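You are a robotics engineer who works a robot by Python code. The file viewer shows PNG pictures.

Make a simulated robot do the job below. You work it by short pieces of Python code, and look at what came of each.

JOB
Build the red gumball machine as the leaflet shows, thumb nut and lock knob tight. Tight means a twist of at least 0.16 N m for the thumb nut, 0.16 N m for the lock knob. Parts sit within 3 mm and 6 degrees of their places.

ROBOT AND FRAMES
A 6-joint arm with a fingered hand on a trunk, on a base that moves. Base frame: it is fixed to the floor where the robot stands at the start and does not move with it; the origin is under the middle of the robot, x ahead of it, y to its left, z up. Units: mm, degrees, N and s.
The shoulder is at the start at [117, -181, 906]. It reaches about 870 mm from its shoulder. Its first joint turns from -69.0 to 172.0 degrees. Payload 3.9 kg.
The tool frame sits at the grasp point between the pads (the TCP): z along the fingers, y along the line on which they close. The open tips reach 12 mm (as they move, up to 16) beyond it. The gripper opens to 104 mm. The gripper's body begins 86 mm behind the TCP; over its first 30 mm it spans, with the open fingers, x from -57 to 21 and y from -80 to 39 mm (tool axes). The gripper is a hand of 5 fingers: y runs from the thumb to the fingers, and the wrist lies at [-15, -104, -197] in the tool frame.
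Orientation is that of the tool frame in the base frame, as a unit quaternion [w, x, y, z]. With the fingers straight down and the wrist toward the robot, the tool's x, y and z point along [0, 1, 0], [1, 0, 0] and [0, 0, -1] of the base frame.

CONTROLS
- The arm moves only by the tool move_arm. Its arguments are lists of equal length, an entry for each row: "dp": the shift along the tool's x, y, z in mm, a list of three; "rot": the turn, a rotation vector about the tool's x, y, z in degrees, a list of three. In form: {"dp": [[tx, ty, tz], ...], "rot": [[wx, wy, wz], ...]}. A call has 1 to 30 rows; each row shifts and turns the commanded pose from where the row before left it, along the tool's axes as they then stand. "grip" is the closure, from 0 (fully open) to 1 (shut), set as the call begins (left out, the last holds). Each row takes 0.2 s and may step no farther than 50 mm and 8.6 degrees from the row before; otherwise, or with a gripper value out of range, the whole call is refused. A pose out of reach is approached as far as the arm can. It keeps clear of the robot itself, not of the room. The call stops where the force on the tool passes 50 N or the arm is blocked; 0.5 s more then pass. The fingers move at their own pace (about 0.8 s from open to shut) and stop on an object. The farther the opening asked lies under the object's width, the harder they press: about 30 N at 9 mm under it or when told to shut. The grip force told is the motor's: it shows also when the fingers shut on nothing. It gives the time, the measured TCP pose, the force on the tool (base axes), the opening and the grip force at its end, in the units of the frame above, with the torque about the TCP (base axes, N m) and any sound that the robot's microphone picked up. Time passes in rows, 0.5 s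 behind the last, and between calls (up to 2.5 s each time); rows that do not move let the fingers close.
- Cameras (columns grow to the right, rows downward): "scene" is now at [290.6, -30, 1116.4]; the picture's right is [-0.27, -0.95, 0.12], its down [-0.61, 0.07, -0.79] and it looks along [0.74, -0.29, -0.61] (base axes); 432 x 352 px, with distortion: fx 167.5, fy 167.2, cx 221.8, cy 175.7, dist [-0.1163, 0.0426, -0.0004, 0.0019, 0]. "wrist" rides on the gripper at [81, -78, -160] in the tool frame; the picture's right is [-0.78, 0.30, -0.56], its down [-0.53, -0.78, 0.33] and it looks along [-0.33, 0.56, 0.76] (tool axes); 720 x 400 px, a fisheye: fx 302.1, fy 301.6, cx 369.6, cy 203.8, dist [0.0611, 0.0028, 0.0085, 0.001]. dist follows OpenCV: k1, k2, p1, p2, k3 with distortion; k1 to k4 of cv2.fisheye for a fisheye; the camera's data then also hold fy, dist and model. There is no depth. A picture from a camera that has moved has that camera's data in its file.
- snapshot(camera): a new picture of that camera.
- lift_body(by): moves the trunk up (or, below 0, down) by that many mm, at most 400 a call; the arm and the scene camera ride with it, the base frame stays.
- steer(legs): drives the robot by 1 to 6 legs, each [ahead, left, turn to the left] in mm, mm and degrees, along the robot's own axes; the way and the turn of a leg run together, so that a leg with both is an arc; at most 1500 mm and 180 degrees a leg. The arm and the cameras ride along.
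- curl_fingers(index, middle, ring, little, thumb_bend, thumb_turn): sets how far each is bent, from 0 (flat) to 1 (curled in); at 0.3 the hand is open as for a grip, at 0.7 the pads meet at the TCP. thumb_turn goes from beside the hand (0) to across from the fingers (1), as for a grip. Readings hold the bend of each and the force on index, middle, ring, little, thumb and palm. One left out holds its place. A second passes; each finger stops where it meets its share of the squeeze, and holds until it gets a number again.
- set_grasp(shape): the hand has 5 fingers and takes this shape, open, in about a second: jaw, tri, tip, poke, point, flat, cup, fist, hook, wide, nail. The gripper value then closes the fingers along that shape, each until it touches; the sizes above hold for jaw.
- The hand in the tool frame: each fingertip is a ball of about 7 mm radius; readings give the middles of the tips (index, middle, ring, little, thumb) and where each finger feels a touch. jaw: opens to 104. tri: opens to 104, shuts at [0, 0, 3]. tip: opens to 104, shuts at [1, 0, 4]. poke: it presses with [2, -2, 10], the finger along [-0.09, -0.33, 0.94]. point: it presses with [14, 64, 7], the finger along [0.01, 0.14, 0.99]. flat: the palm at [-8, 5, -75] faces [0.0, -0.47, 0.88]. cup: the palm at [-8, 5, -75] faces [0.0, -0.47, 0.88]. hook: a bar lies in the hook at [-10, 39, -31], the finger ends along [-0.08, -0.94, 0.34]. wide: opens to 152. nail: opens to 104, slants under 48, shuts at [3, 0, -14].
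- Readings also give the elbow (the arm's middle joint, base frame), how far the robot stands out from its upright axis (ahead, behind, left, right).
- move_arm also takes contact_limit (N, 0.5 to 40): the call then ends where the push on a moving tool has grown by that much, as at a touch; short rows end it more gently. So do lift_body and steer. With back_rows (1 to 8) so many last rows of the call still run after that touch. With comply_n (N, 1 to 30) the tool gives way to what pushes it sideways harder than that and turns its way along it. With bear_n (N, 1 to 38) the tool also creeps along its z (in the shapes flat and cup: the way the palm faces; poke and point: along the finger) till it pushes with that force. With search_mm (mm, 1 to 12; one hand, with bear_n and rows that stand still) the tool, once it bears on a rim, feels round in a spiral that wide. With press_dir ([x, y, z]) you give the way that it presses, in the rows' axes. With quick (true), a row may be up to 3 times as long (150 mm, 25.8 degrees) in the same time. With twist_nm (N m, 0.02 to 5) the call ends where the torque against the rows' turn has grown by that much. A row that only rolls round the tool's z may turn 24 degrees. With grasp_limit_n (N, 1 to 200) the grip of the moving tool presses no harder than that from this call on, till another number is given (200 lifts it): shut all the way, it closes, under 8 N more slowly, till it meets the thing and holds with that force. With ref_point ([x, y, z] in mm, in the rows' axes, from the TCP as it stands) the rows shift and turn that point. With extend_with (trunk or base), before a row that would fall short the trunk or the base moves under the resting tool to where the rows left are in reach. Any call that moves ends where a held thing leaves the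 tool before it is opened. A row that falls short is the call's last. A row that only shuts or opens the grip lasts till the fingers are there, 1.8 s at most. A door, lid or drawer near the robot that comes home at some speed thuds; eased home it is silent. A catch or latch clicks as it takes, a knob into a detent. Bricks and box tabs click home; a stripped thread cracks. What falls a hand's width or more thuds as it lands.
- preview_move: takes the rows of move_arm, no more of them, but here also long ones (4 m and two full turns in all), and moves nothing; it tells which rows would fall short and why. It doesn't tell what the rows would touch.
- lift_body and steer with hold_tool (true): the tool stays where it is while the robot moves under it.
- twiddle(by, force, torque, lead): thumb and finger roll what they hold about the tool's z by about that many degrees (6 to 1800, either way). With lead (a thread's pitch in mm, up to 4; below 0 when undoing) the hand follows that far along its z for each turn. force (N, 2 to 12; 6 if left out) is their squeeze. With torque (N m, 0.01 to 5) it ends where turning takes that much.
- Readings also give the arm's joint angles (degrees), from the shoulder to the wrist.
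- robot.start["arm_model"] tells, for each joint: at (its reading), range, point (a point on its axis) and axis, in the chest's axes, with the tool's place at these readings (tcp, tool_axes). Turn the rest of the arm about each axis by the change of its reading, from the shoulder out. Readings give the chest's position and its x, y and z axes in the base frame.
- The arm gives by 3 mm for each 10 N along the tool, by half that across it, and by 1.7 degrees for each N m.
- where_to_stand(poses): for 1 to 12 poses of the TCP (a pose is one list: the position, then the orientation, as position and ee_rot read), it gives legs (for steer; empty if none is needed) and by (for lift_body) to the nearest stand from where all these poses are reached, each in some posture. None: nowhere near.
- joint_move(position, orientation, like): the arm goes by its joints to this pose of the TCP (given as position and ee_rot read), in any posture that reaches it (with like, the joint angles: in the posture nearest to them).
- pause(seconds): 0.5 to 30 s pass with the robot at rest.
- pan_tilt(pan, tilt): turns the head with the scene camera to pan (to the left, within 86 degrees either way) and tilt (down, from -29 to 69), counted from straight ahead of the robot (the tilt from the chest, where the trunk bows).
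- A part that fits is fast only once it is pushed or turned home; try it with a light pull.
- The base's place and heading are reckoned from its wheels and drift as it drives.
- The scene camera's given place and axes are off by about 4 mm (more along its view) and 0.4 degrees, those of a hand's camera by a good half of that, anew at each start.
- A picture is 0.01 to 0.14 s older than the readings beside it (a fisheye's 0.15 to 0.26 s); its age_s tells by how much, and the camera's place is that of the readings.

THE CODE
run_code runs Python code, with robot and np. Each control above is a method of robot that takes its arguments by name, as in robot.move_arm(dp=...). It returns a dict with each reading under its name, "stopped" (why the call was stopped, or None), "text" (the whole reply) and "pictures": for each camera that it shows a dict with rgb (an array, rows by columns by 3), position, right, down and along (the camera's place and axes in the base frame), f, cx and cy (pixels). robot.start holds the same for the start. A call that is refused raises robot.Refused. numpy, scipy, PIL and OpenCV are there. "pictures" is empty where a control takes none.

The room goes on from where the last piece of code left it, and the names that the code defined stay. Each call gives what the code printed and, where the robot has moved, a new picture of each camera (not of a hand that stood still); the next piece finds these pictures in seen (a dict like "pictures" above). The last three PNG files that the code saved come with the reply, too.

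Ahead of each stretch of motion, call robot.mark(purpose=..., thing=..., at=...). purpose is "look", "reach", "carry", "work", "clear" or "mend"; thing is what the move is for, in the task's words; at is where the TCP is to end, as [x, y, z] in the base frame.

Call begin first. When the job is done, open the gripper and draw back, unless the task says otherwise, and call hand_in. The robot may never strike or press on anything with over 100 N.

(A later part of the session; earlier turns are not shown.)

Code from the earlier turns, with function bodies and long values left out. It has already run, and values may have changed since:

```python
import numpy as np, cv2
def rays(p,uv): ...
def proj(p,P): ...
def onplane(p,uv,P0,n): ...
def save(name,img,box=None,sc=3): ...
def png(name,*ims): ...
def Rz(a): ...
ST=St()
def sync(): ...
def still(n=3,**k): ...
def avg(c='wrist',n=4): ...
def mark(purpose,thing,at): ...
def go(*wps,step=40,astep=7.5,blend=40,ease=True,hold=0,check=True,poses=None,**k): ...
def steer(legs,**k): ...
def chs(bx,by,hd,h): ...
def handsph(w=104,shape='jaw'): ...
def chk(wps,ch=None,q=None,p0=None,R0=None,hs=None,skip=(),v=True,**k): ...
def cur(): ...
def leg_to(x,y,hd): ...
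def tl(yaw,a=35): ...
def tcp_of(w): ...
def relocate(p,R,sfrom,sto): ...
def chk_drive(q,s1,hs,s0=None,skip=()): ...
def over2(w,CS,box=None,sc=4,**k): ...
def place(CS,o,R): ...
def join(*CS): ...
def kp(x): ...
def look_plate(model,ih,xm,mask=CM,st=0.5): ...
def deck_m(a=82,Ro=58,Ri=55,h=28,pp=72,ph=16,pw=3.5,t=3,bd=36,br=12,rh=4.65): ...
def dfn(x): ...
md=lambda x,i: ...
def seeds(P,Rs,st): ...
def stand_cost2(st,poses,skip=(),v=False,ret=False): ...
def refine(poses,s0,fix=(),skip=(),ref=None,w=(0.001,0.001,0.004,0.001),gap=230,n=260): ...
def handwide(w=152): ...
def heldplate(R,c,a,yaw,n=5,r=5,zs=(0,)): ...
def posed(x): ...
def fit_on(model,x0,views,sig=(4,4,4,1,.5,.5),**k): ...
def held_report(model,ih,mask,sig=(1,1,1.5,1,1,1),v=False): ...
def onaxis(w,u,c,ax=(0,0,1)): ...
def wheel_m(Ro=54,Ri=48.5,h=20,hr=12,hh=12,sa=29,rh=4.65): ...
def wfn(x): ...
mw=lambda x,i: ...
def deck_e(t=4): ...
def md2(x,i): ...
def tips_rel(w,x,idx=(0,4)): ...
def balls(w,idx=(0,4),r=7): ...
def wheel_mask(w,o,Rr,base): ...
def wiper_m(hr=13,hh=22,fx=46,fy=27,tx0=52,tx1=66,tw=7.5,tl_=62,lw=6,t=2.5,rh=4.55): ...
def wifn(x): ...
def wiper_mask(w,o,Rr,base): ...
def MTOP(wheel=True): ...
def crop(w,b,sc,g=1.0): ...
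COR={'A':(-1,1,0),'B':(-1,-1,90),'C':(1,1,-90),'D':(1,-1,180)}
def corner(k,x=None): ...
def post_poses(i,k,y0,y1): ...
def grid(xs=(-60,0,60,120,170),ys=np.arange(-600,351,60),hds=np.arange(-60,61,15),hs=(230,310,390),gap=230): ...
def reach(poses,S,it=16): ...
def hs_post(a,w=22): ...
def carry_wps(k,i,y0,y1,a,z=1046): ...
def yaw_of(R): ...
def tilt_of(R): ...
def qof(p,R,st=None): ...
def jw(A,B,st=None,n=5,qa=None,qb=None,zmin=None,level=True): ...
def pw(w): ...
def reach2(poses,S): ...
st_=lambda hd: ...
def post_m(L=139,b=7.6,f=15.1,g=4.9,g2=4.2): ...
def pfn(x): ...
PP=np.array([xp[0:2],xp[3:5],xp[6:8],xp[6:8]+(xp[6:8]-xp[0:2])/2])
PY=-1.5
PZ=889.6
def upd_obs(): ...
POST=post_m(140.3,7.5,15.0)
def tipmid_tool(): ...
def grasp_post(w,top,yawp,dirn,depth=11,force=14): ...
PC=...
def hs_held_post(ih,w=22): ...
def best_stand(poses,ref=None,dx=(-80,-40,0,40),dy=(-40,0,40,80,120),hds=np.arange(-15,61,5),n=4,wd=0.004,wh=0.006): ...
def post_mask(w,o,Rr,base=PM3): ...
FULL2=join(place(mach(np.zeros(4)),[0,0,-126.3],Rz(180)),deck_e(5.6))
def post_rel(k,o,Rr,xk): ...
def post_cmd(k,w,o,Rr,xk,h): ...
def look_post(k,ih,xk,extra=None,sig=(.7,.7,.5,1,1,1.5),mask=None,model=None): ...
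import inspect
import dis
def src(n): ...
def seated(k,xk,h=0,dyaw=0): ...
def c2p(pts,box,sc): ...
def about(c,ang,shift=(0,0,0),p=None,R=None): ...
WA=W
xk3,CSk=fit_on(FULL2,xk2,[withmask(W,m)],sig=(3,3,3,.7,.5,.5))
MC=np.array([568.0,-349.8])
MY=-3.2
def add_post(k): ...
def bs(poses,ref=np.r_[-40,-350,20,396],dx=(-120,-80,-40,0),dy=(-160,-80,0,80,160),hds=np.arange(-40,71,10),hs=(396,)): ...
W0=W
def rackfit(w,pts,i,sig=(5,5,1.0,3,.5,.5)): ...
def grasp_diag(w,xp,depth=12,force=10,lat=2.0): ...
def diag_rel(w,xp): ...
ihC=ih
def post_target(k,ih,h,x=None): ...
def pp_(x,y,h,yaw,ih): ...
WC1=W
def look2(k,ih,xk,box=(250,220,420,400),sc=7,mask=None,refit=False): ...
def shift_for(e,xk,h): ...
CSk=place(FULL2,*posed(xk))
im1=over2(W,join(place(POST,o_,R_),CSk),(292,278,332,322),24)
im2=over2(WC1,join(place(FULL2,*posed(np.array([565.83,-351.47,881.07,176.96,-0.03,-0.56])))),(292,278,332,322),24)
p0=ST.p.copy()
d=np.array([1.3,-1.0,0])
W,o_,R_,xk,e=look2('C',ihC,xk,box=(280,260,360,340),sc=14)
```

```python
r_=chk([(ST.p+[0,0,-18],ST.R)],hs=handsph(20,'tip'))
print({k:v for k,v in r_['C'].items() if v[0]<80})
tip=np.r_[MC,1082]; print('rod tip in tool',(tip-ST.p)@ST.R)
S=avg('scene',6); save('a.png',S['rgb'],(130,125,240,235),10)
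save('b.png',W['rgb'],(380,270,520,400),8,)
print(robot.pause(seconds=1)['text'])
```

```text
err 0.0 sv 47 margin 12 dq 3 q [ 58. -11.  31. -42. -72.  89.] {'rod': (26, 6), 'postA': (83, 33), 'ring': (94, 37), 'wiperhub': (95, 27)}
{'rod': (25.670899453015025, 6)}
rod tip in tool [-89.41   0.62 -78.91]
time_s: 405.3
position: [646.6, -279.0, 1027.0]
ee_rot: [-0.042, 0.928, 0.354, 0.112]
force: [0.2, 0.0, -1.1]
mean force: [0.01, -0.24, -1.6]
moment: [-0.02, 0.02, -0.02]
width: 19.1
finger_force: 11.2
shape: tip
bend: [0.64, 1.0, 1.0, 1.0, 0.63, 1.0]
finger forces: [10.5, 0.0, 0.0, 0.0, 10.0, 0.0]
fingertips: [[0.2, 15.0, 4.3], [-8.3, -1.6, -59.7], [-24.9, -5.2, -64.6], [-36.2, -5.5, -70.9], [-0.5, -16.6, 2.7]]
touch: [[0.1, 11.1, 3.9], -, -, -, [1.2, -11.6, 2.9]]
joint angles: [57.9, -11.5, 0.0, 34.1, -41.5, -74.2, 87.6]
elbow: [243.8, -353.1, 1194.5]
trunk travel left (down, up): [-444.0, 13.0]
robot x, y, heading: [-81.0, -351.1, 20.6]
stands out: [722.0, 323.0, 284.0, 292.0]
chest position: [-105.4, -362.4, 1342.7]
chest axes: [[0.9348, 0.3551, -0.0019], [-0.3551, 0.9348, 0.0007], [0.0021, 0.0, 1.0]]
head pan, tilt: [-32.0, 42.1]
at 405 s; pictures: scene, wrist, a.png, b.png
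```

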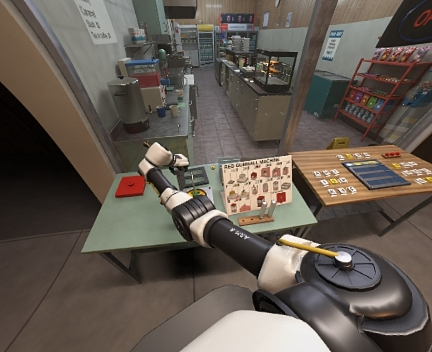

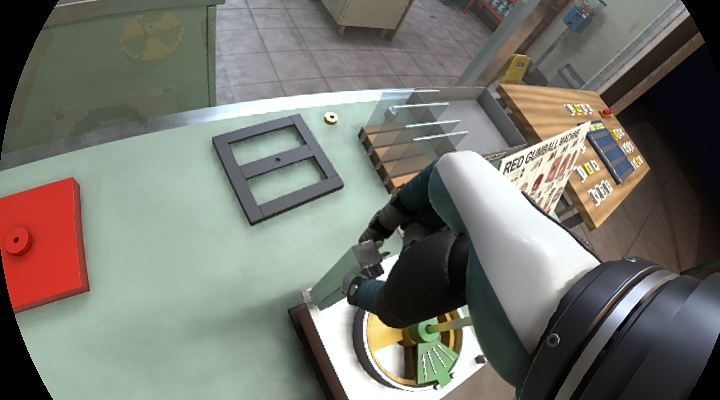

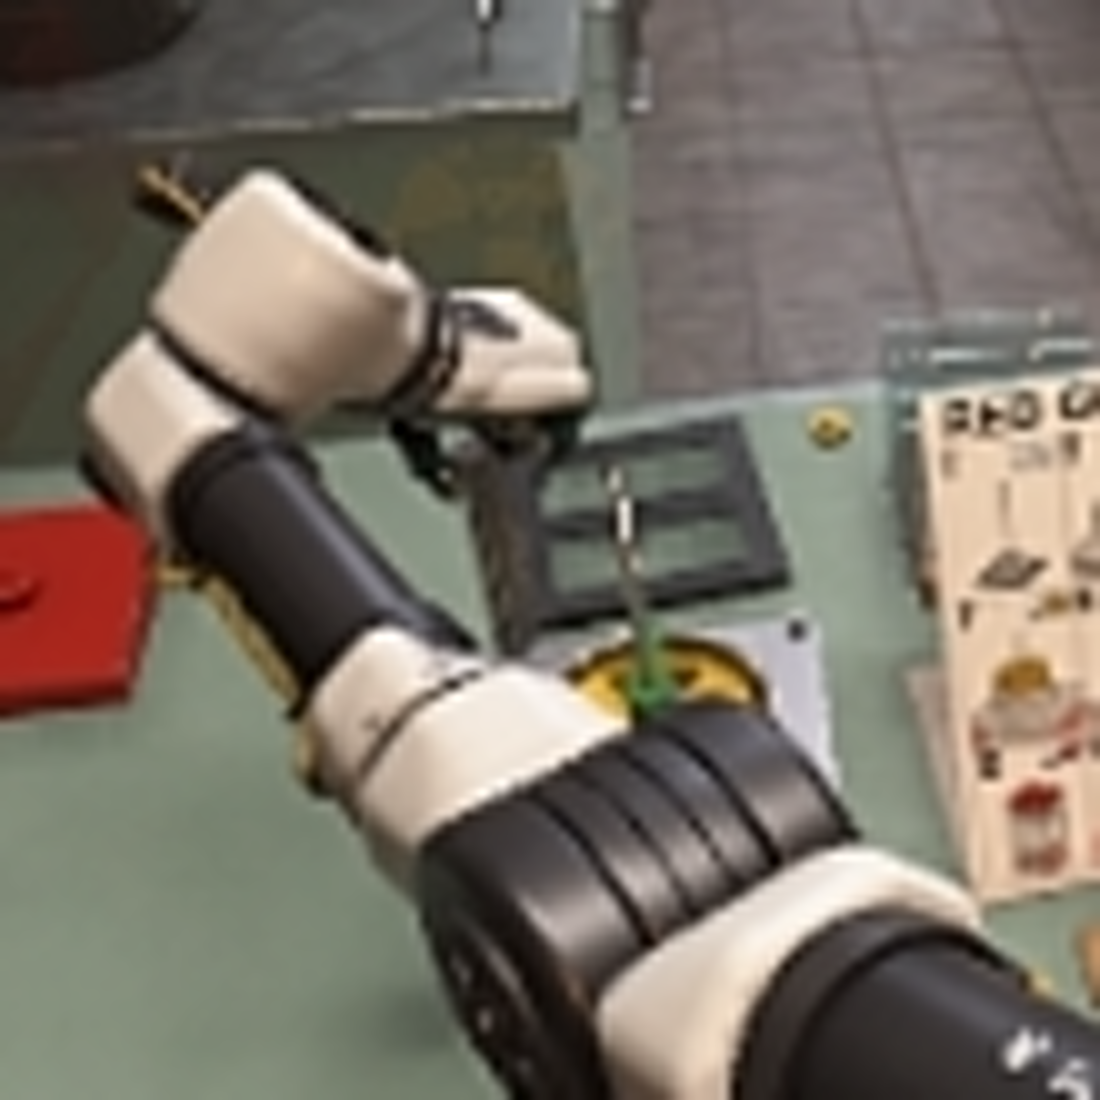

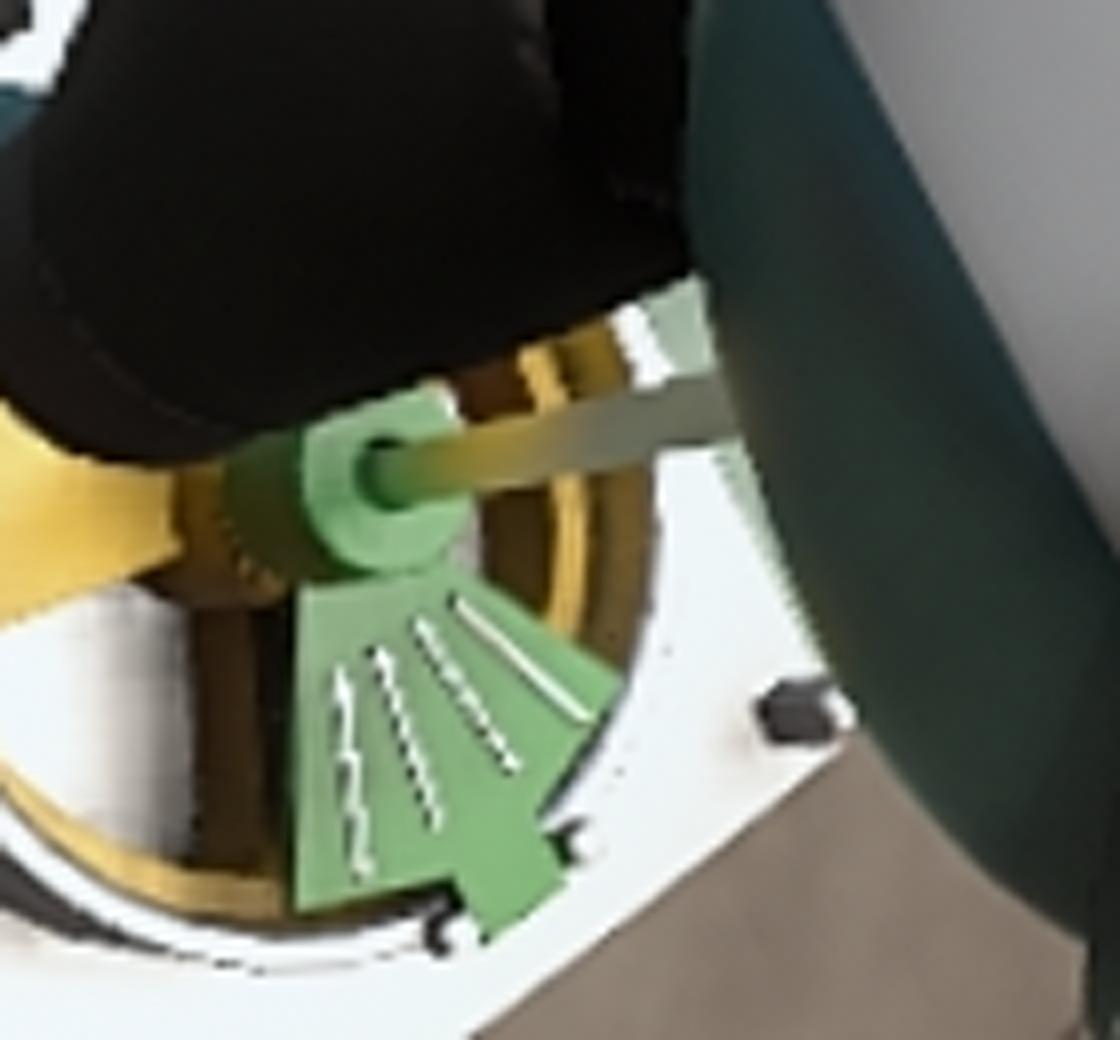

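```python
W=avg('wrist',12); WC2=W
save('a.png',W['rgb'],(294,280,330,316),30)
save('b.png',WA['rgb'],(268,275,304,311),30)
```

```text
at 405 s; pictures: a.png, b.png
```

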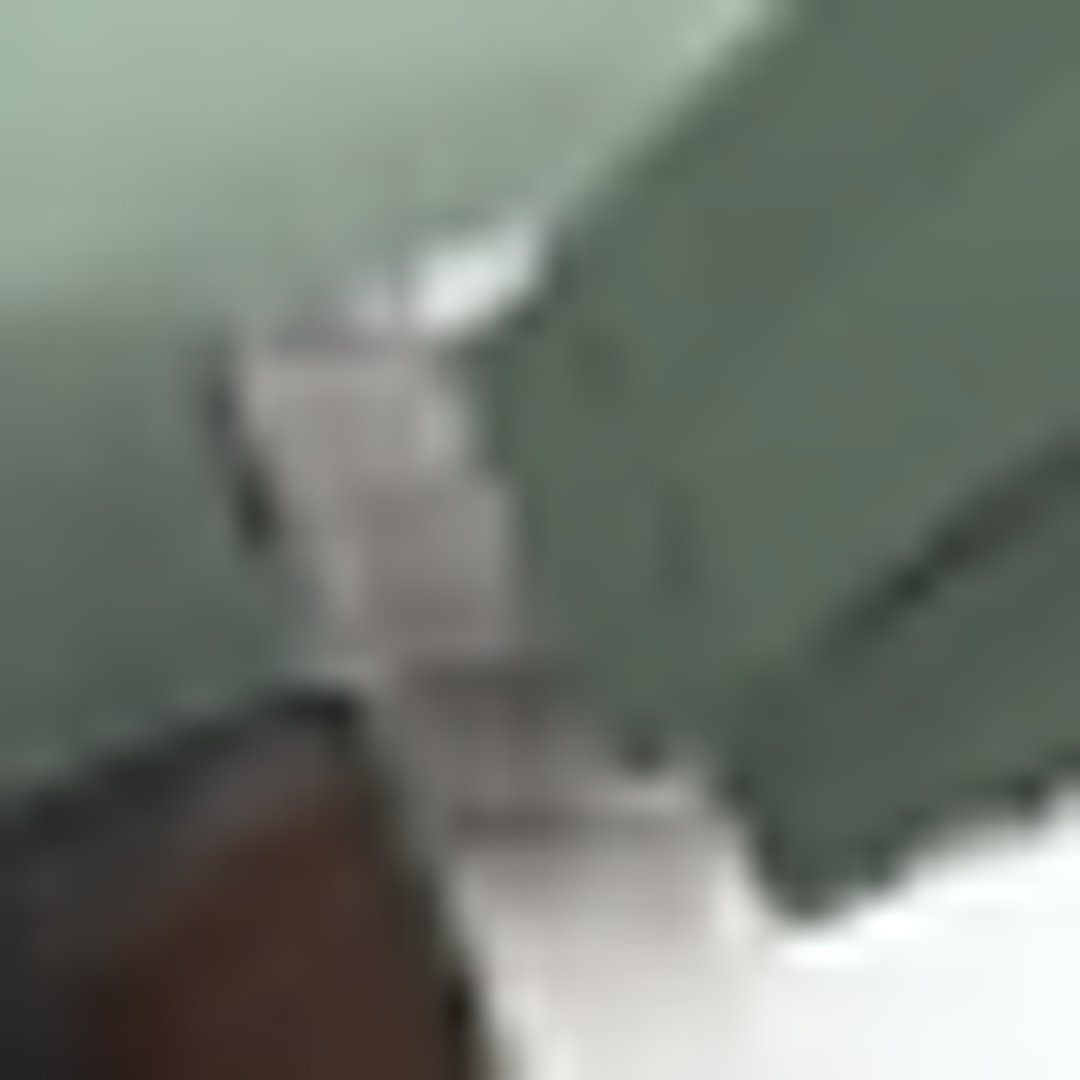

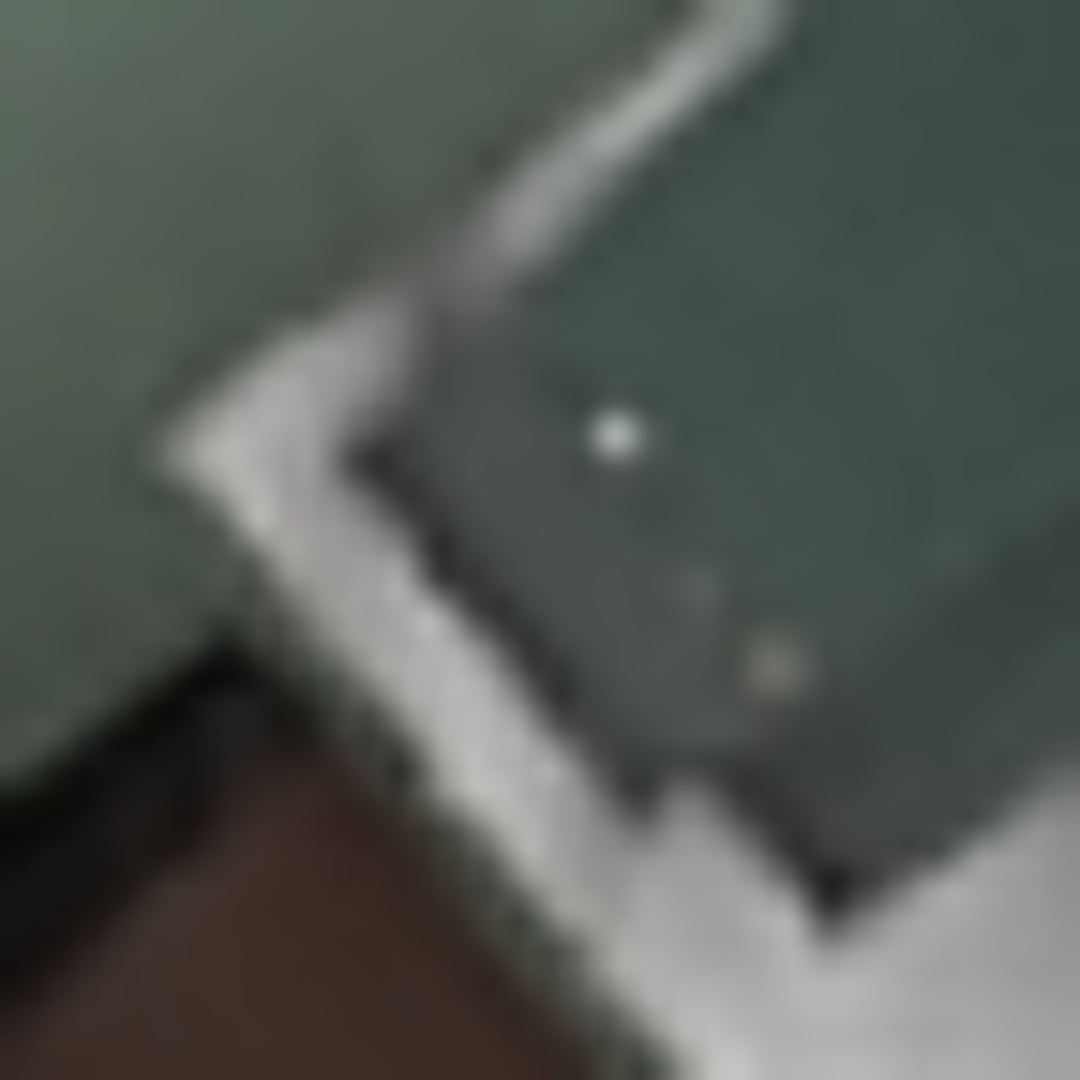

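```python
def footoff(w,xk,k,corner_px,foot,h):
    od,Rd=posed(xk); Rd=Rd@Rz(180); Rp=Rd@Rz(COR[k][2])
    c=np.ravel(onplane(w,corner_px,od,Rd[:,2]))
    out=[]
    for n,uv in foot.items():
        f=np.ravel(onplane(w,uv,od+Rd[:,2]*h,Rd[:,2])); out.append(((f-c)@Rp)[:2]-np.array(PC[n][:2]))
    out=np.array(out); print(k,h,'post centre from deck corner (post axes)',out.round(1).tolist(),out.mean(0).round(2),' corner rel centre',((c-od)@Rp)[:2].round(1))
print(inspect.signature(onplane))
pa=c2p({'c':(145,452),'A':(330,455),'D':(645,840),'Y1':(828,950)},(268,275),30)
footoff(WA,xk3,'A',pa.pop('c'),pa,0)
pc=c2p({'c':(215,338),'A':(455,355),'D':(630,790),'Y1':(792,940)},(294,280),30); cc=pc.pop('c')
for h in (16,18,20): footoff(WC2,xk,'C',cc,pc,h)
```

```text
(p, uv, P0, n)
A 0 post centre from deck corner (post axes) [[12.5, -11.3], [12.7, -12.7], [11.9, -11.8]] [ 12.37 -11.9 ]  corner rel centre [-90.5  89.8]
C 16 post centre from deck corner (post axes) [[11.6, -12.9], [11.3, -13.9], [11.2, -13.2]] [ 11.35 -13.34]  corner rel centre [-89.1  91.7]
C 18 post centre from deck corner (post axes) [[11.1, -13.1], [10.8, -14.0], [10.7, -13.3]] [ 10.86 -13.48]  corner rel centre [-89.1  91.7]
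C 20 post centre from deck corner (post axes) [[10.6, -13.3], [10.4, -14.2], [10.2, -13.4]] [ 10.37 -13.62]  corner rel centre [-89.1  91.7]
at 405 s; pictures: none, as the robot has not moved
```

```python
p0=ST.p.copy(); d=np.array([1.7,-1.6,0])
r=go((p0+d*.5+[0,0,1.5],ST.R),(p0+d+[0,0,1.2],ST.R),(p0+d+[0,0,-20.5],ST.R),step=2.5,blend=.3,contact_limit=4)
print(ST.p-p0)
W,o_,R_,xk,e=look2('C',ihC,xk,box=(280,260,360,340),sc=14)
```

```text
t 408.3 stop stopped in row 11: the force on the tool changed by as much as was asked; the commanded pose now lies on the row's line, as far along as the tool got | p [ 648.1 -281.3 1010.2] err [-0.3 -0.4  4. ] rerr [0.05 0.14 0.12] | F [-1.0, -0.2, -0.2] M [0.02, 0.03, 0.01] | w 19.2 gf 11.3 [10.4, 0.1, 0.0, 0.0, 10.4, 0.0] | q [58.2, -11.0, 0.0, 30.3, -41.7, -71.3, 89.7]
   > touch: [[-0.3, 11.3, 4.3], -, -, -, [1.1, -11.5, 2.5]]
   > joints allow a turn about the tool's z of: [10.0, -130.0]
   > stopped in row 11: the force on the tool changed by as much as was asked; the commanded pose now lies on the row's line, as far along as the tool got
[  1.4  -2.  -16.5]
[ 565.91 -351.93  877.96  176.8    -0.02   -0.52]
box (280, 260, 360, 340) sc 14
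bottom rel pin [ 3.22 -1.31  1.03] angles [0.05 0.48 0.19]
at 408 s; pictures: scene, wrist, a.png
```

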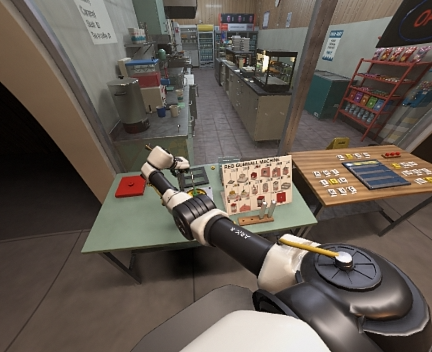

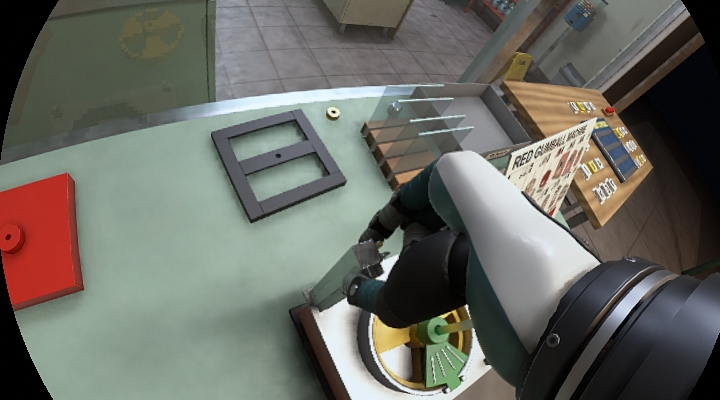

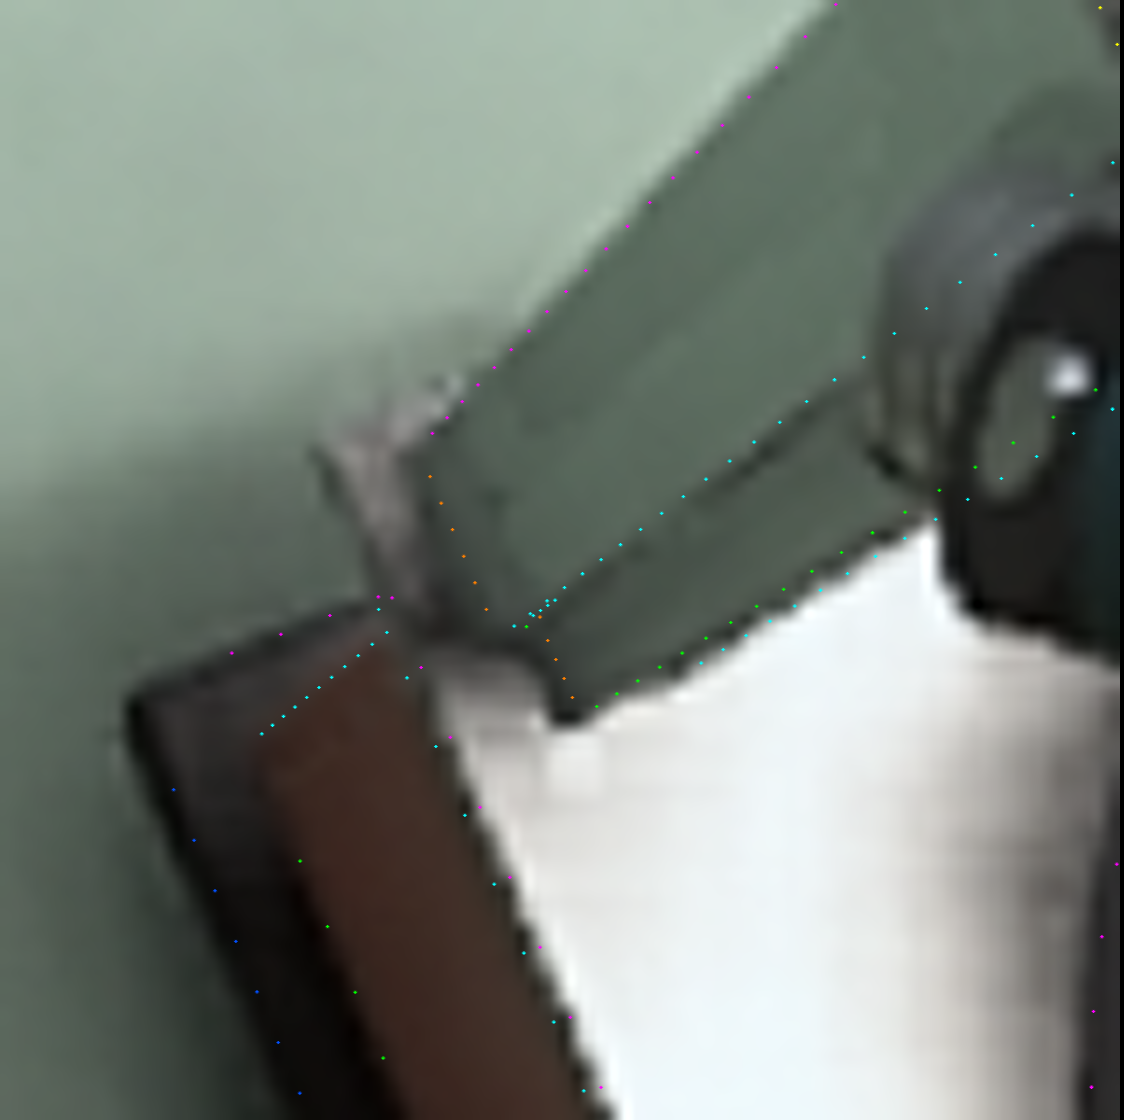

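```python
mark('clear','post',ST.p+[0,0,45])
r=still(2,grip=1-42/104)
W=avg('wrist',4); WC3=W
save('a.png',W['rgb'],(280,220,400,330),9)
add_post('C')
c=corner('D')
for i in (2,3):
  for t in (18,25,32):
    print('pick',i,t); best_stand([(np.r_[PP[i],PZ-8],tl(-136.5,t)),(np.r_[PP[i],PZ+60],tl(-136.5,t))],ref=cur(),dx=(-40,0,40),dy=(-40,0,40,80),hds=np.arange(-20,21,4),n=2)
for t in (18,25,32):
    print('place',t); best_stand([(np.r_[c,1010],tl(45+MY,t)),(np.r_[c,1055],tl(45+MY,t))],ref=cur(),dx=(-40,0,40),dy=(-40,0,40,80),hds=np.arange(0,41,4),n=2)
```

```text
t 409.8 stop None | p [ 647.5 -280.4 1009.9] err [-0.6  0.9 -0.3] rerr [-0.07 -0.15 -0.02] | F [0.3, 0.6, 0.0] M [-0.05, 0.01, -0.02] | w 42.3 gf 0.1 [0.0, 0.0, 0.1, 0.0, 0.0, 0.0] | q [57.9, -11.1, 0.0, 30.7, -41.8, -71.4, 89.6]
   > mean force: [-0.03, -0.06, 0.17]
   > joints allow a turn about the tool's z of: [10.0, -130.0]
pick 2 18
[ -41. -271.   -4.  394.] 1.32 [0.8 0.6] [ 44.   2.  33. -36. -92. 140.]
[ -81. -271.    8.  394.] 1.74 [1.2 1.3] [ 43.  14.  33. -27. -93. 142.]
pick 2 25
[ -41. -271.   -4.  394.] 0.51 [0. 0.] [ 39.   1.  39. -41. -90. 144.]
[ -41. -311.   -4.  394.] 0.71 [0.  0.3] [ 38.  -3.  42. -44. -93. 146.]
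pick 2 32
[ -81. -311.    4.  394.] 0.26 [0. 0.] [ 38.   4.  39. -43. -90. 154.]
[ -81. -351.    4.  394.] 0.27 [0.  0.2] [ 38.  -0.  39. -45. -92. 156.]
pick 3 18
[ -41. -271.    0.  394.] 1.20 [0.7 0.3] [ 42.  11.  35. -30. -90. 138.]
[ -41. -311.   -4.  394.] 1.23 [0.9 0.4] [ 44.   3.  33. -36. -91. 140.]
pick 3 25
[ -41. -311.   -4.  394.] 0.37 [0. 0.] [ 39.   2.  39. -41. -89. 144.]
[ -41. -271.    0.  394.] 0.48 [0. 0.] [ 37.  10.  42. -35. -89. 142.]
pick 3 32
[ -81. -351.    4.  394.] 0.10 [0. 0.] [ 37.   5.  39. -42. -89. 154.]
[ -81. -311.    8.  394.] 0.24 [0. 0.] [ 34.  12.  43. -36. -89. 152.]
place 18
[ -81. -351.   36.  394.] 0.15 [0.1 0. ] [ 34.  45.  65.  66. -76. -17.]
[ -41. -351.   20.  394.] 0.16 [0. 0.] [ 46.  22.  63.  48. -84. -22.]
place 25
[ -41. -351.   24.  394.] 0.18 [0. 0.] [ 44.  29.  61.  59. -84. -20.]
[ -41. -351.   28.  394.] 0.20 [0. 0.] [ 38.  36.  66.  65. -83. -16.]
place 32
[ -41. -391.   32.  394.] 0.29 [0. 0.] [ 37.  38.  65.  72. -81. -12.]
[ -41. -391.   36.  394.] 0.33 [0. 0.] [ 30.  45.  69.  78. -77. -10.]
at 410 s; pictures: scene, wrist, a.png
```

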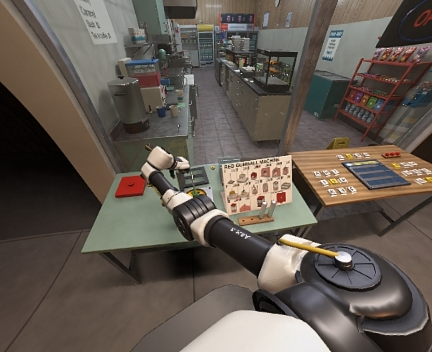

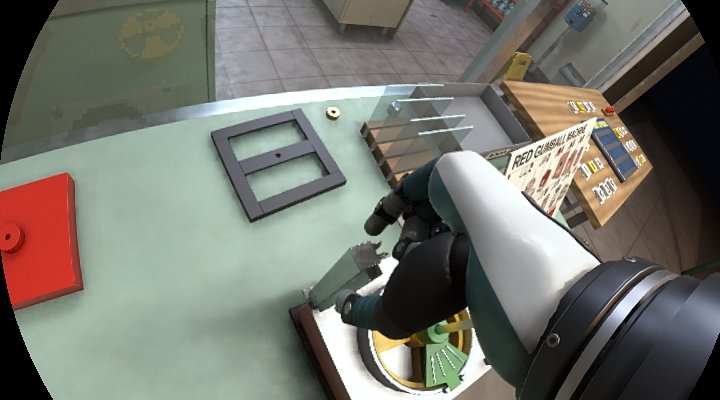

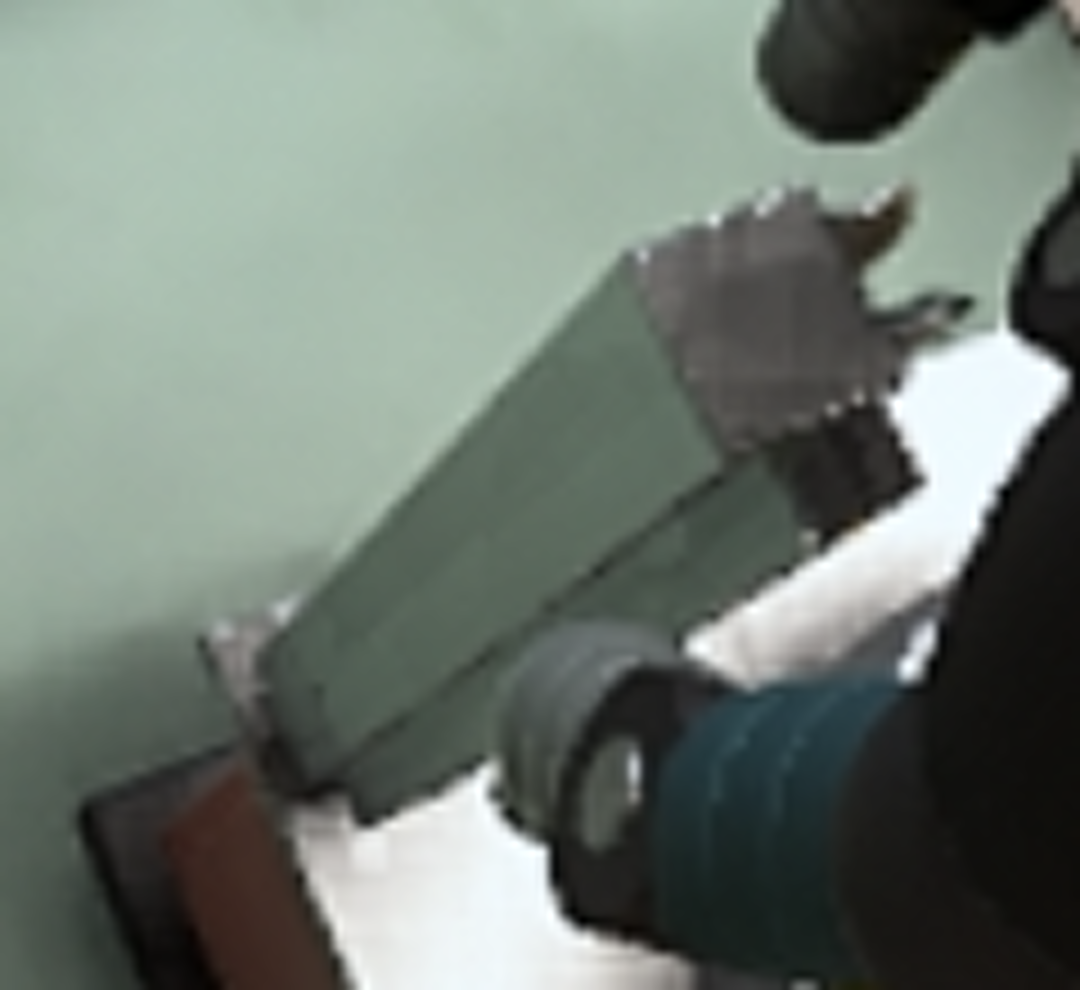

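```python
sD=np.array([-81.1,-351.1,4,394.])
hs=handsph(42,'tip')
w1=[(ST.p+[0,0,30],ST.R),(ST.p+[-3,-5,55],tl(-52,18))]
r1=chk(w1,hs=hs,skip=('postC',))
chk_drive(r1['q'],sD,hs)
p2,R2=relocate(*w1[-1],cur(),sD); print(p2,yaw_of(R2))
pre=(np.r_[PP[3],PZ+45],tl(-136.5,30))
w2=jw((p2,R2),pre,sD,n=4,zmin=[1065,1055,1025,980,935]); pw(w2)
r2=chk(w2,ch=chs(*sD),q=r1['q'],p0=p2,R0=R2,hs=hs)
r3=chk([(np.r_[PP[3],PZ-8],pre[1])],ch=chs(*sD),q=r2['q'],p0=pre[0],R0=pre[1],hs=hs,skip=('posts',))
c=corner('D'); best_stand([(np.r_[c,1010],tl(45+MY,30)),(np.r_[c,1055],tl(45+MY,30))],ref=cur(),dx=(0,20,40),dy=(-20,0),hds=np.arange(20,45,2),n=5)
```

```text
err 0.0 sv 46 margin 11 dq 7 q [ 56. -12.  44. -41. -79.  87.] {'rod': (25, 6), 'postA': (85, 33), 'ring': (96, 37), 'wiperhub': (97, 27)}
drive {'rod': (14, 33), 'postC': (36, 37), 'leaflet': (62, 21), 'postA': (106, 33)} basepen 0
[ 633.25 -496.44 1065.2 ] -68.60000000000001
[((604, -558, 1055), -85), ((568, -621, 1025), -103), ((524, -682, 980), -120), ((474, -741, 934), -136)]
err 0.0 sv 69 margin 11 dq 7 q [ 37.   5.  51. -41. -98. 145.] {'posts': (36, 37), 'leaflet': (63, 21), 'rod': (105, 35), 'ring': (155, 37)}
err 0.0 sv 55 margin 17 dq 6 q [ 38.   5.  38. -41. -90. 152.] {'leaflet': (100, 37), 'table': (133, 37), 'pin-1-1': (168, 0), 'deckp': (176, 0)}
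[ -41. -371.   28.  394.] 0.23 [0. 0.] [ 41.  34.  61.  66. -83. -16.]
[ -41. -371.   30.  394.] 0.24 [0. 0.] [ 38.  37.  64.  69. -82. -15.]
[ -41. -371.   32.  394.] 0.25 [0. 0.] [ 35.  40.  66.  73. -80. -13.]
[ -41. -371.   34.  394.] 0.26 [0. 0.] [ 32.  44.  68.  76. -78. -12.]
[ -41. -351.   32.  394.] 0.29 [0.1 0. ] [ 34.  43.  65.  75. -80. -15.]
at 410 s; pictures: none, as the robot has not moved
```

```python
w1=[(ST.p+[0,0,30],ST.R),(ST.p+[0,-3,72],tl(-52,18))]
r1=chk(w1,hs=hs,skip=('postC',))
chk_drive(r1['q'],sD,hs)
r=go(*w1,step=25,blend=12)
mark('reach','post',np.r_[PP[3],PZ-8])
r=steer([leg_to(*sD[:3])])
sync(); print(cur())
w2=jw((ST.p,ST.R),pre,cur(),n=4,zmin=[1080,1062,1028,980,935]); pw(w2)
r2=chk(w2,hs=hs)
if r2['cl']>20 and r2['err']<1: r=go(*w2)
W=avg('wrist',4); W3p=W
png('a.png',over2(W,place(POST,np.r_[PP[3],PZ],Rz(PY)),(290,220,430,380),7))
```

```text
err 0.0 sv 46 margin 11 dq 7 q [ 58. -12.  44. -41. -81.  86.] {'rod': (25, 6), 'postA': (85, 33), 'ring': (96, 37), 'wiperhub': (97, 27)}
drive {'rod': (28, 33), 'postC': (53, 37), 'leaflet': (76, 21), 'postA': (119, 33)} basepen 0
t 411.2 stop None | p [ 647.4 -282.5 1081.5] err [-0.7  1.8 -0.7] rerr [ 0.15 -0.09  0.09] | F [0.4, -0.5, 0.5] M [0.0, -0.02, 0.01] | w 42.3 gf 0.1 [0.0, 0.0, 0.0, 0.0, 0.0, 0.1] | q [57.7, -12.0, 0.0, 44.3, -40.9, -80.6, 86.6]
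   > joints allow a turn about the tool's z of: [20.0, -150.0]
t 412.4 stop None | p [ 637.5 -492.9 1081.3] err [0. 0. 0.] rerr [0. 0. 0.] | F [0.8, -0.5, 0.1] M [0.02, -0.04, 0.04] | w 42.4 gf 0.0 [0.0, 0.0, 0.0, 0.1, 0.0, 0.0] | q [57.7, -11.9, 0.0, 44.4, -40.8, -80.6, 86.5]
   base [-81.8, -351.1, 4.9] chest [-107.4, -357.0, 1344.0] out [722.0, 314.0, 284.0, 287.0]
[ -81.8 -351.1    4.9  394. ]
[((608, -555, 1062), -85), ((571, -619, 1028), -103), ((526, -681, 980), -120), ((474, -741, 934), -136)]
err 0.0 sv 67 margin 11 dq 6 q [ 37.   5.  51. -41. -98. 145.] {'posts': (36, 37), 'leaflet': (75, 21), 'rod': (107, 35), 'ring': (170, 37)}
t 415.8 stop None | p [ 475.4 -740.2  933.8] err [ 1.05  1.15 -0.8 ] rerr [-0.1   0.03  0.03] | F [0.0, -0.8, 0.2] M [0.0, 0.01, 0.02] | w 42.4 gf 0.1 [0.0, 0.0, 0.1, 0.0, 0.1, 0.1] | q [36.8, 5.2, 0.0, 50.5, -41.0, -98.2, 145.4]
   > joints allow a turn about the tool's z of: [30.0, -300.0]
box (290, 220, 430, 380) sc 7
at 416 s; pictures: scene, wrist, a.png
```

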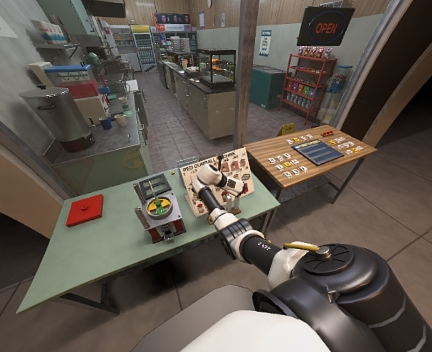

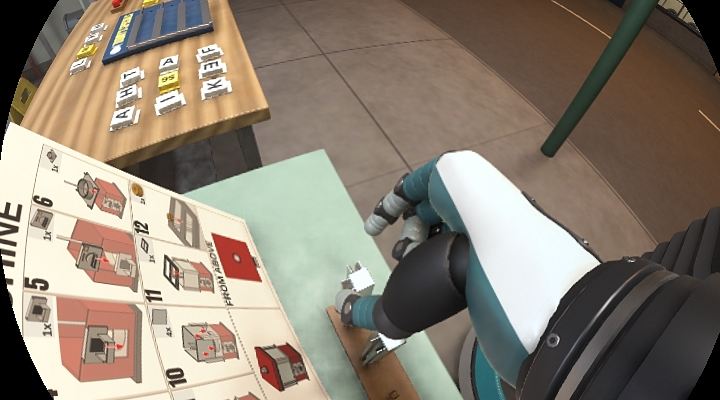

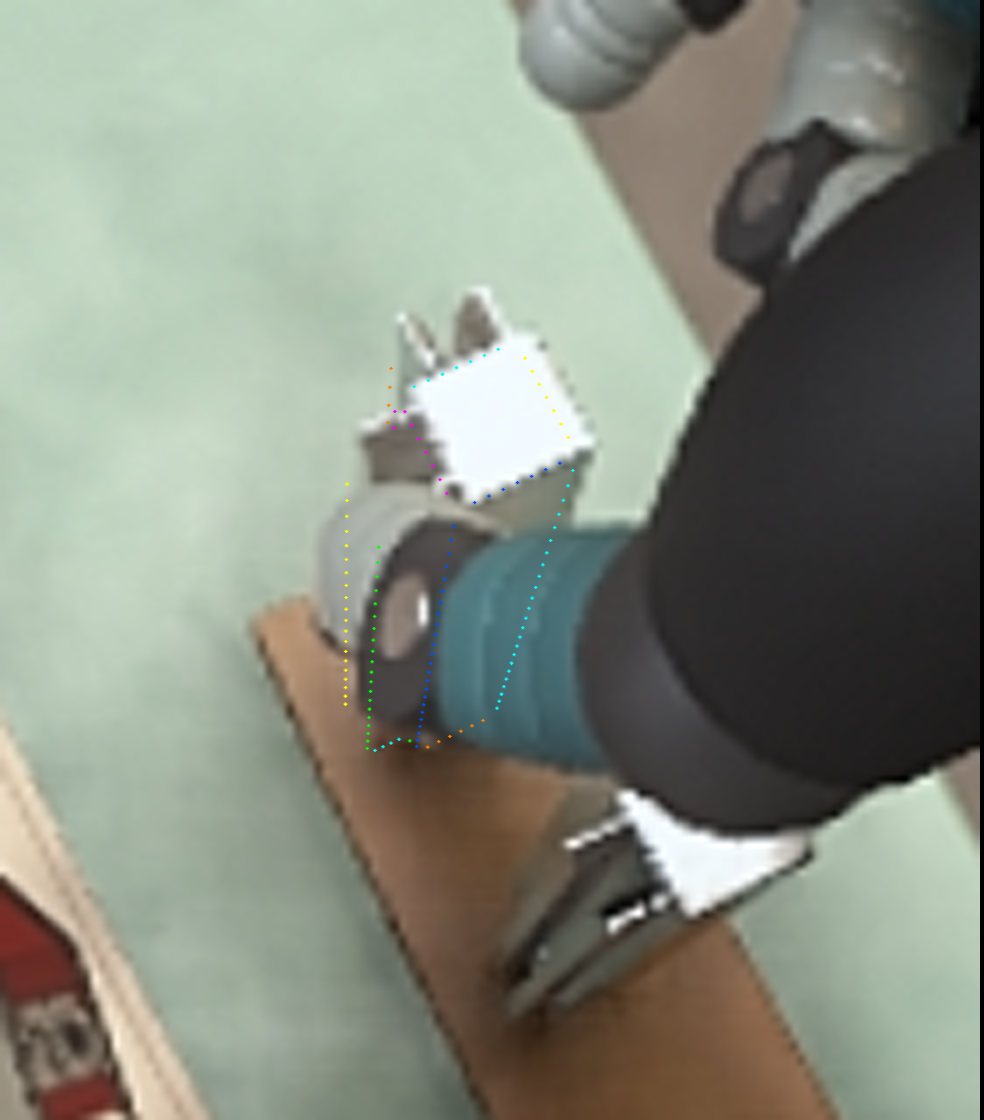

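```python
pts=c2p({'c':(408,387),'d':(535,332),'a':(598,447),'b':(470,505),'y2':(400,313),'y1':(482,286),'x2':(360,432)},(290,220),7)
xp=rackfit(W,pts,3,sig=(5,5,.7,3,.3,.3)); diag_rel(W,xp)
ims=[]
for t in (14,22,30):
    R=tl(-136.5,t); p=xp[:3]+Rz(xp[3])@np.array([1,-1,0])/2**.5*1.5+[0,0,-12]-R@tipmid_tool()
    ih=(R.T@(xp[:3]-p),R.T@Rz(xp[3])); pc,Rc=tcp_of(WC2)
    ims.append(over2(WC2,place(POST,pc+Rc@ih[0],Rc@ih[1]),(295,225,400,345),5))
png('a.png',np.hstack(ims))
for t in (22,25,28):
    print(t); best_stand([(np.r_[PP[3],PZ-8],tl(-136.5,t)),(np.r_[PP[3],PZ+60],tl(-136.5,t))],ref=cur(),dx=(0,),dy=(0,),hds=[cur()[2]],n=1)
```

```text
corners x [ 472.43 -741.36  890.     -2.24   -0.04    0.02] res 0.9
along,lat,z [ 3.52  2.35 41.05] yaw -134.23125991513476
Traceback (most recent call last):
  File "code245", line 7, in <module>
    ims.append(over2(WC2,place(POST,pc+Rc@ih[0],Rc@ih[1]),(295,225,400,345),5))
               ~~~~~^^^^^^^^^^^^^^^^^^^^^^^^^^^^^^^^^^^^^^^^^^^^^^^^^^^^^^^^^^
TypeError: 'numpy.ndarray' object is not callable
at 416 s; pictures: none, as the robot has not moved
```

```python
import types
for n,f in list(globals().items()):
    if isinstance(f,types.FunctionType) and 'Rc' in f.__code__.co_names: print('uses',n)
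def brief(f):
    print(' '.join((i.argrepr or i.opname) for i in dis.get_instructions(f) if i.opname not in('RESUME','PUSH_NULL','CACHE')))
brief(proj); print(); brief(rays); print(); brief(tcp_of)
```

```text
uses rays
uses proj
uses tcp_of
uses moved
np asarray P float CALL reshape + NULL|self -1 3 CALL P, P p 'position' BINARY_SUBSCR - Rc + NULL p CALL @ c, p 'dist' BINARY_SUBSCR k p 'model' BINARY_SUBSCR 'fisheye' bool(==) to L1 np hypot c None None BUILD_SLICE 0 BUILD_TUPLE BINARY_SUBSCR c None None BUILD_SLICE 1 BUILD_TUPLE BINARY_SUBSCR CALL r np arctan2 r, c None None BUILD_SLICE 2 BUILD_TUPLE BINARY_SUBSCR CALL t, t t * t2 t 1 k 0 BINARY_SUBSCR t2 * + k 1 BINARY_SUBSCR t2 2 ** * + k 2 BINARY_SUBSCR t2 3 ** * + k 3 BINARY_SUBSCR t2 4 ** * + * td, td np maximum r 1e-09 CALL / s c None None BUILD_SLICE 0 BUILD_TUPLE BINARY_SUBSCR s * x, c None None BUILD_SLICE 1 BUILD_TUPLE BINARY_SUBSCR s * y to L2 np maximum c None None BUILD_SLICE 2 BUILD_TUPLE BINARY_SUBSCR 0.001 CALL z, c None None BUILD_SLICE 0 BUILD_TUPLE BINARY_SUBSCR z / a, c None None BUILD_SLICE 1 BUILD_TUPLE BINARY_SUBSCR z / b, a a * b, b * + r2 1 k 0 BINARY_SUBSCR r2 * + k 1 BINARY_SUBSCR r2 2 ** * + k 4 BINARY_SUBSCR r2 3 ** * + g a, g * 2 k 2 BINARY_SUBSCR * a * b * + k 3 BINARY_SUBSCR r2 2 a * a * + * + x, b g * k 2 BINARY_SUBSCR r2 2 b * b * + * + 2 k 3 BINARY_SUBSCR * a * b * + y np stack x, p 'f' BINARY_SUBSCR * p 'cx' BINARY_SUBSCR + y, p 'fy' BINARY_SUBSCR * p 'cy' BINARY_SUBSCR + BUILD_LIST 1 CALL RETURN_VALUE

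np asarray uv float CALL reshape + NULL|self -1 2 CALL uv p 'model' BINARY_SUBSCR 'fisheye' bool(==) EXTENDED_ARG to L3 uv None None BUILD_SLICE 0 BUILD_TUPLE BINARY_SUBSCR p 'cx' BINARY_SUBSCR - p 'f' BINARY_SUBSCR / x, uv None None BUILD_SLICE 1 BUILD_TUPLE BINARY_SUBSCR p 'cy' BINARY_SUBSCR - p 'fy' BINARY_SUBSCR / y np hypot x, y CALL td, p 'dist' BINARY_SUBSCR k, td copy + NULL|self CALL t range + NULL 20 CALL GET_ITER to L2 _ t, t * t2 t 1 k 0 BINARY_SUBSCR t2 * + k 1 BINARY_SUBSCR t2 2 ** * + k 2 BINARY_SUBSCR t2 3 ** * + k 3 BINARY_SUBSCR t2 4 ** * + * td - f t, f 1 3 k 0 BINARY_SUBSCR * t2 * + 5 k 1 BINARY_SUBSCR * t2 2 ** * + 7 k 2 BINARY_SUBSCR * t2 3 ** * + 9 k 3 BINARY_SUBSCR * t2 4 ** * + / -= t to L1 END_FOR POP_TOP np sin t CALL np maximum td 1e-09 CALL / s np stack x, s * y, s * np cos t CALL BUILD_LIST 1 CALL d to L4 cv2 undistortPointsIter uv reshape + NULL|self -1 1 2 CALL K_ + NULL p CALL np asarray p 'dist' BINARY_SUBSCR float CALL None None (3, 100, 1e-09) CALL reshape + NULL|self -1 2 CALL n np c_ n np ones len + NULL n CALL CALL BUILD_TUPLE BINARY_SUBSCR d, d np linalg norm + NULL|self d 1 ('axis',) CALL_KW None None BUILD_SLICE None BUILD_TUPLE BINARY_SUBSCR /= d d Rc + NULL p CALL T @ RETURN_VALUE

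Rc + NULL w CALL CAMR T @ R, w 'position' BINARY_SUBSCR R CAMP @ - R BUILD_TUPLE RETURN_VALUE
at 416 s; pictures: none, as the robot has not moved
```

```python
def Rc(p):
    M=np.c_[p['right'],p['down'],p['along']].astype(float); u,_,vt=np.linalg.svd(M); return u@vt
print(tcp_of(W0)[0],'expect 479.91 -588.45 935.86')
FUN={n:f for n,f in globals().items() if isinstance(f,types.FunctionType)}
def fix_names():
    for n,f in FUN.items():
        if not callable(globals().get(n)): print('restored',n); globals()[n]=f
    FUN.update({n:f for n,f in globals().items() if isinstance(f,types.FunctionType)})
print(sorted(FUN))
import builtins
miss=set()
for n,f in FUN.items():
    ins=list(dis.get_instructions(f))
    for i in ins:
        if i.opname=='LOAD_GLOBAL' and 'NULL' in i.argrepr and i.argval in globals() and not callable(globals()[i.argval]) and not isinstance(globals()[i.argval],types.ModuleType): miss.add((n,i.argval))
print('suspect',miss)
ims=[]
for t in (14,22,30):
    R=tl(-136.5,t); p=xp[:3]+Rz(xp[3])@np.array([1,-1,0])/2**.5*1.5+[0,0,-12]-R@tipmid_tool()
    ih=(R.T@(xp[:3]-p),R.T@Rz(xp[3])); p_,Rq=tcp_of(WC2)
    ims.append(over2(WC2,place(POST,p_+Rq@ih[0],Rq@ih[1]),(295,225,400,345),5))
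png('a.png',np.hstack(ims))
for t in (22,25,28):
    print(t); best_stand([(np.r_[PP[3],PZ-8],tl(-136.5,t)),(np.r_[PP[3],PZ+60],tl(-136.5,t))],ref=cur(),dx=(0,),dy=(0,),hds=[cur()[2]],n=1)
```

```text
[ 479.91 -588.45  935.86] expect 479.91 -588.45 935.86
['K_', 'MTOP', 'R2q', 'Rc', 'Rx', 'Ry', 'Rz', 'about', 'actual', 'add_post', 'align', 'allik', 'arc', 'armsph', 'avg', 'ba', 'ba_res', 'balls', 'base_m', 'base_pen', 'bc', 'best_stand', 'body_m', 'box', 'brief', 'bs', 'bx6', 'c2p', 'carry_wps', 'chest', 'chk', 'chk_drive', 'chs', 'chute_m', 'chute_poses', 'circ', 'clear', 'clearance', 'coin_m2', 'corner', 'correct', 'cpts', 'crop', 'cup_m', 'cur', 'curh', 'cyl', 'deck_e', 'deck_m', 'dfn', 'diag_rel', 'differential_evolution', 'down', 'edge_x', 'edges', 'epi', 'fc', 'feats', 'find_stand', 'fit', 'fit2', 'fit3', 'fit_on', 'fitc', 'fitpts', 'fk', 'fkv', 'footoff', 'gaussian_filter', 'gaussian_filter1d', 'go', 'grasp_diag', 'grasp_post', 'grid', 'gsearch', 'handsph', 'handwide', 'head', 'held_report', 'heldbox', 'heldfit', 'heldplate', 'hidden', 'hs_held_post', 'hs_post', 'hull_mask', 'ik', 'ikA', 'ikm', 'ikv', 'inhand', 'jdev', 'jlin', 'jm', 'join', 'jw', 'kp', 'least_squares', 'leg_to', 'lift', 'look2', 'look_plate', 'look_post', 'm1', 'm2', 'm4', 'mA', 'mAll', 'mB', 'mB2', 'mBase', 'mC', 'mC2', 'mM', 'mach', 'map_coordinates', 'margin', 'margins', 'mark', 'match', 'mb', 'mcorn', 'md', 'md2', 'mdeck', 'meas', 'minimize', 'mm', 'mm2', 'moved', 'mr', 'mt', 'mw', 'onaxis', 'onplane', 'onz', 'orth', 'over', 'over2', 'path', 'pdist', 'pfn', 'place', 'plate_m', 'pmask', 'png', 'poly', 'posed', 'post_cmd', 'post_m', 'post_mask', 'post_poses', 'post_rel', 'post_target', 'pp_', 'prev', 'probe', 'proj', 'pw', 'q2R', 'q6', 'q7', 'qof', 'rackfit', 'rays', 'reach', 'reach2', 'rect',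 'refine', 'relocate', 'rv', 's3', 's4', 'save', 'sc2', 'score', 'sdf', 'seated', 'see_held', 'seeds', 'seg', 'sfx', 'shape', 'shift_for', 'show', 'sil', 'sim', 'snap', 'sq', 'src', 'st_', 'stand_cost', 'stand_cost2', 'steer', 'still', 'sync', 'tb', 'tcp_of', 'tilt_of', 'tipmid_tool', 'tipsW', 'tips_rel', 'tl', 'to', 'toolfor', 'top', 'torows', 'tracks', 'traycurves', 'tri', 'trunk', 'two_stands', 'un', 'unb', 'unit', 'upd_obs', 'wcam', 'wfn', 'wheel_m', 'wheel_mask', 'wifn', 'wiper_m', 'wiper_mask', 'withmask', 'yaw_of']
suspect set()
box (295, 225, 400, 345) sc 5
box (295, 225, 400, 345) sc 5
box (295, 225, 400, 345) sc 5
22
[ -82. -351.    5.  394.] 0.95 [0.7 1. ] [ 42.   7.  34. -34. -93. 147.]
25
[ -82. -351.    5.  394.] 0.58 [0.3 0.6] [ 40.   7.  37. -36. -92. 149.]
28
[ -82. -351.    5.  394.] 0.17 [0.  0.2] [ 39.   6.  38. -38. -91. 151.]
at 416 s; pictures: a.png
```

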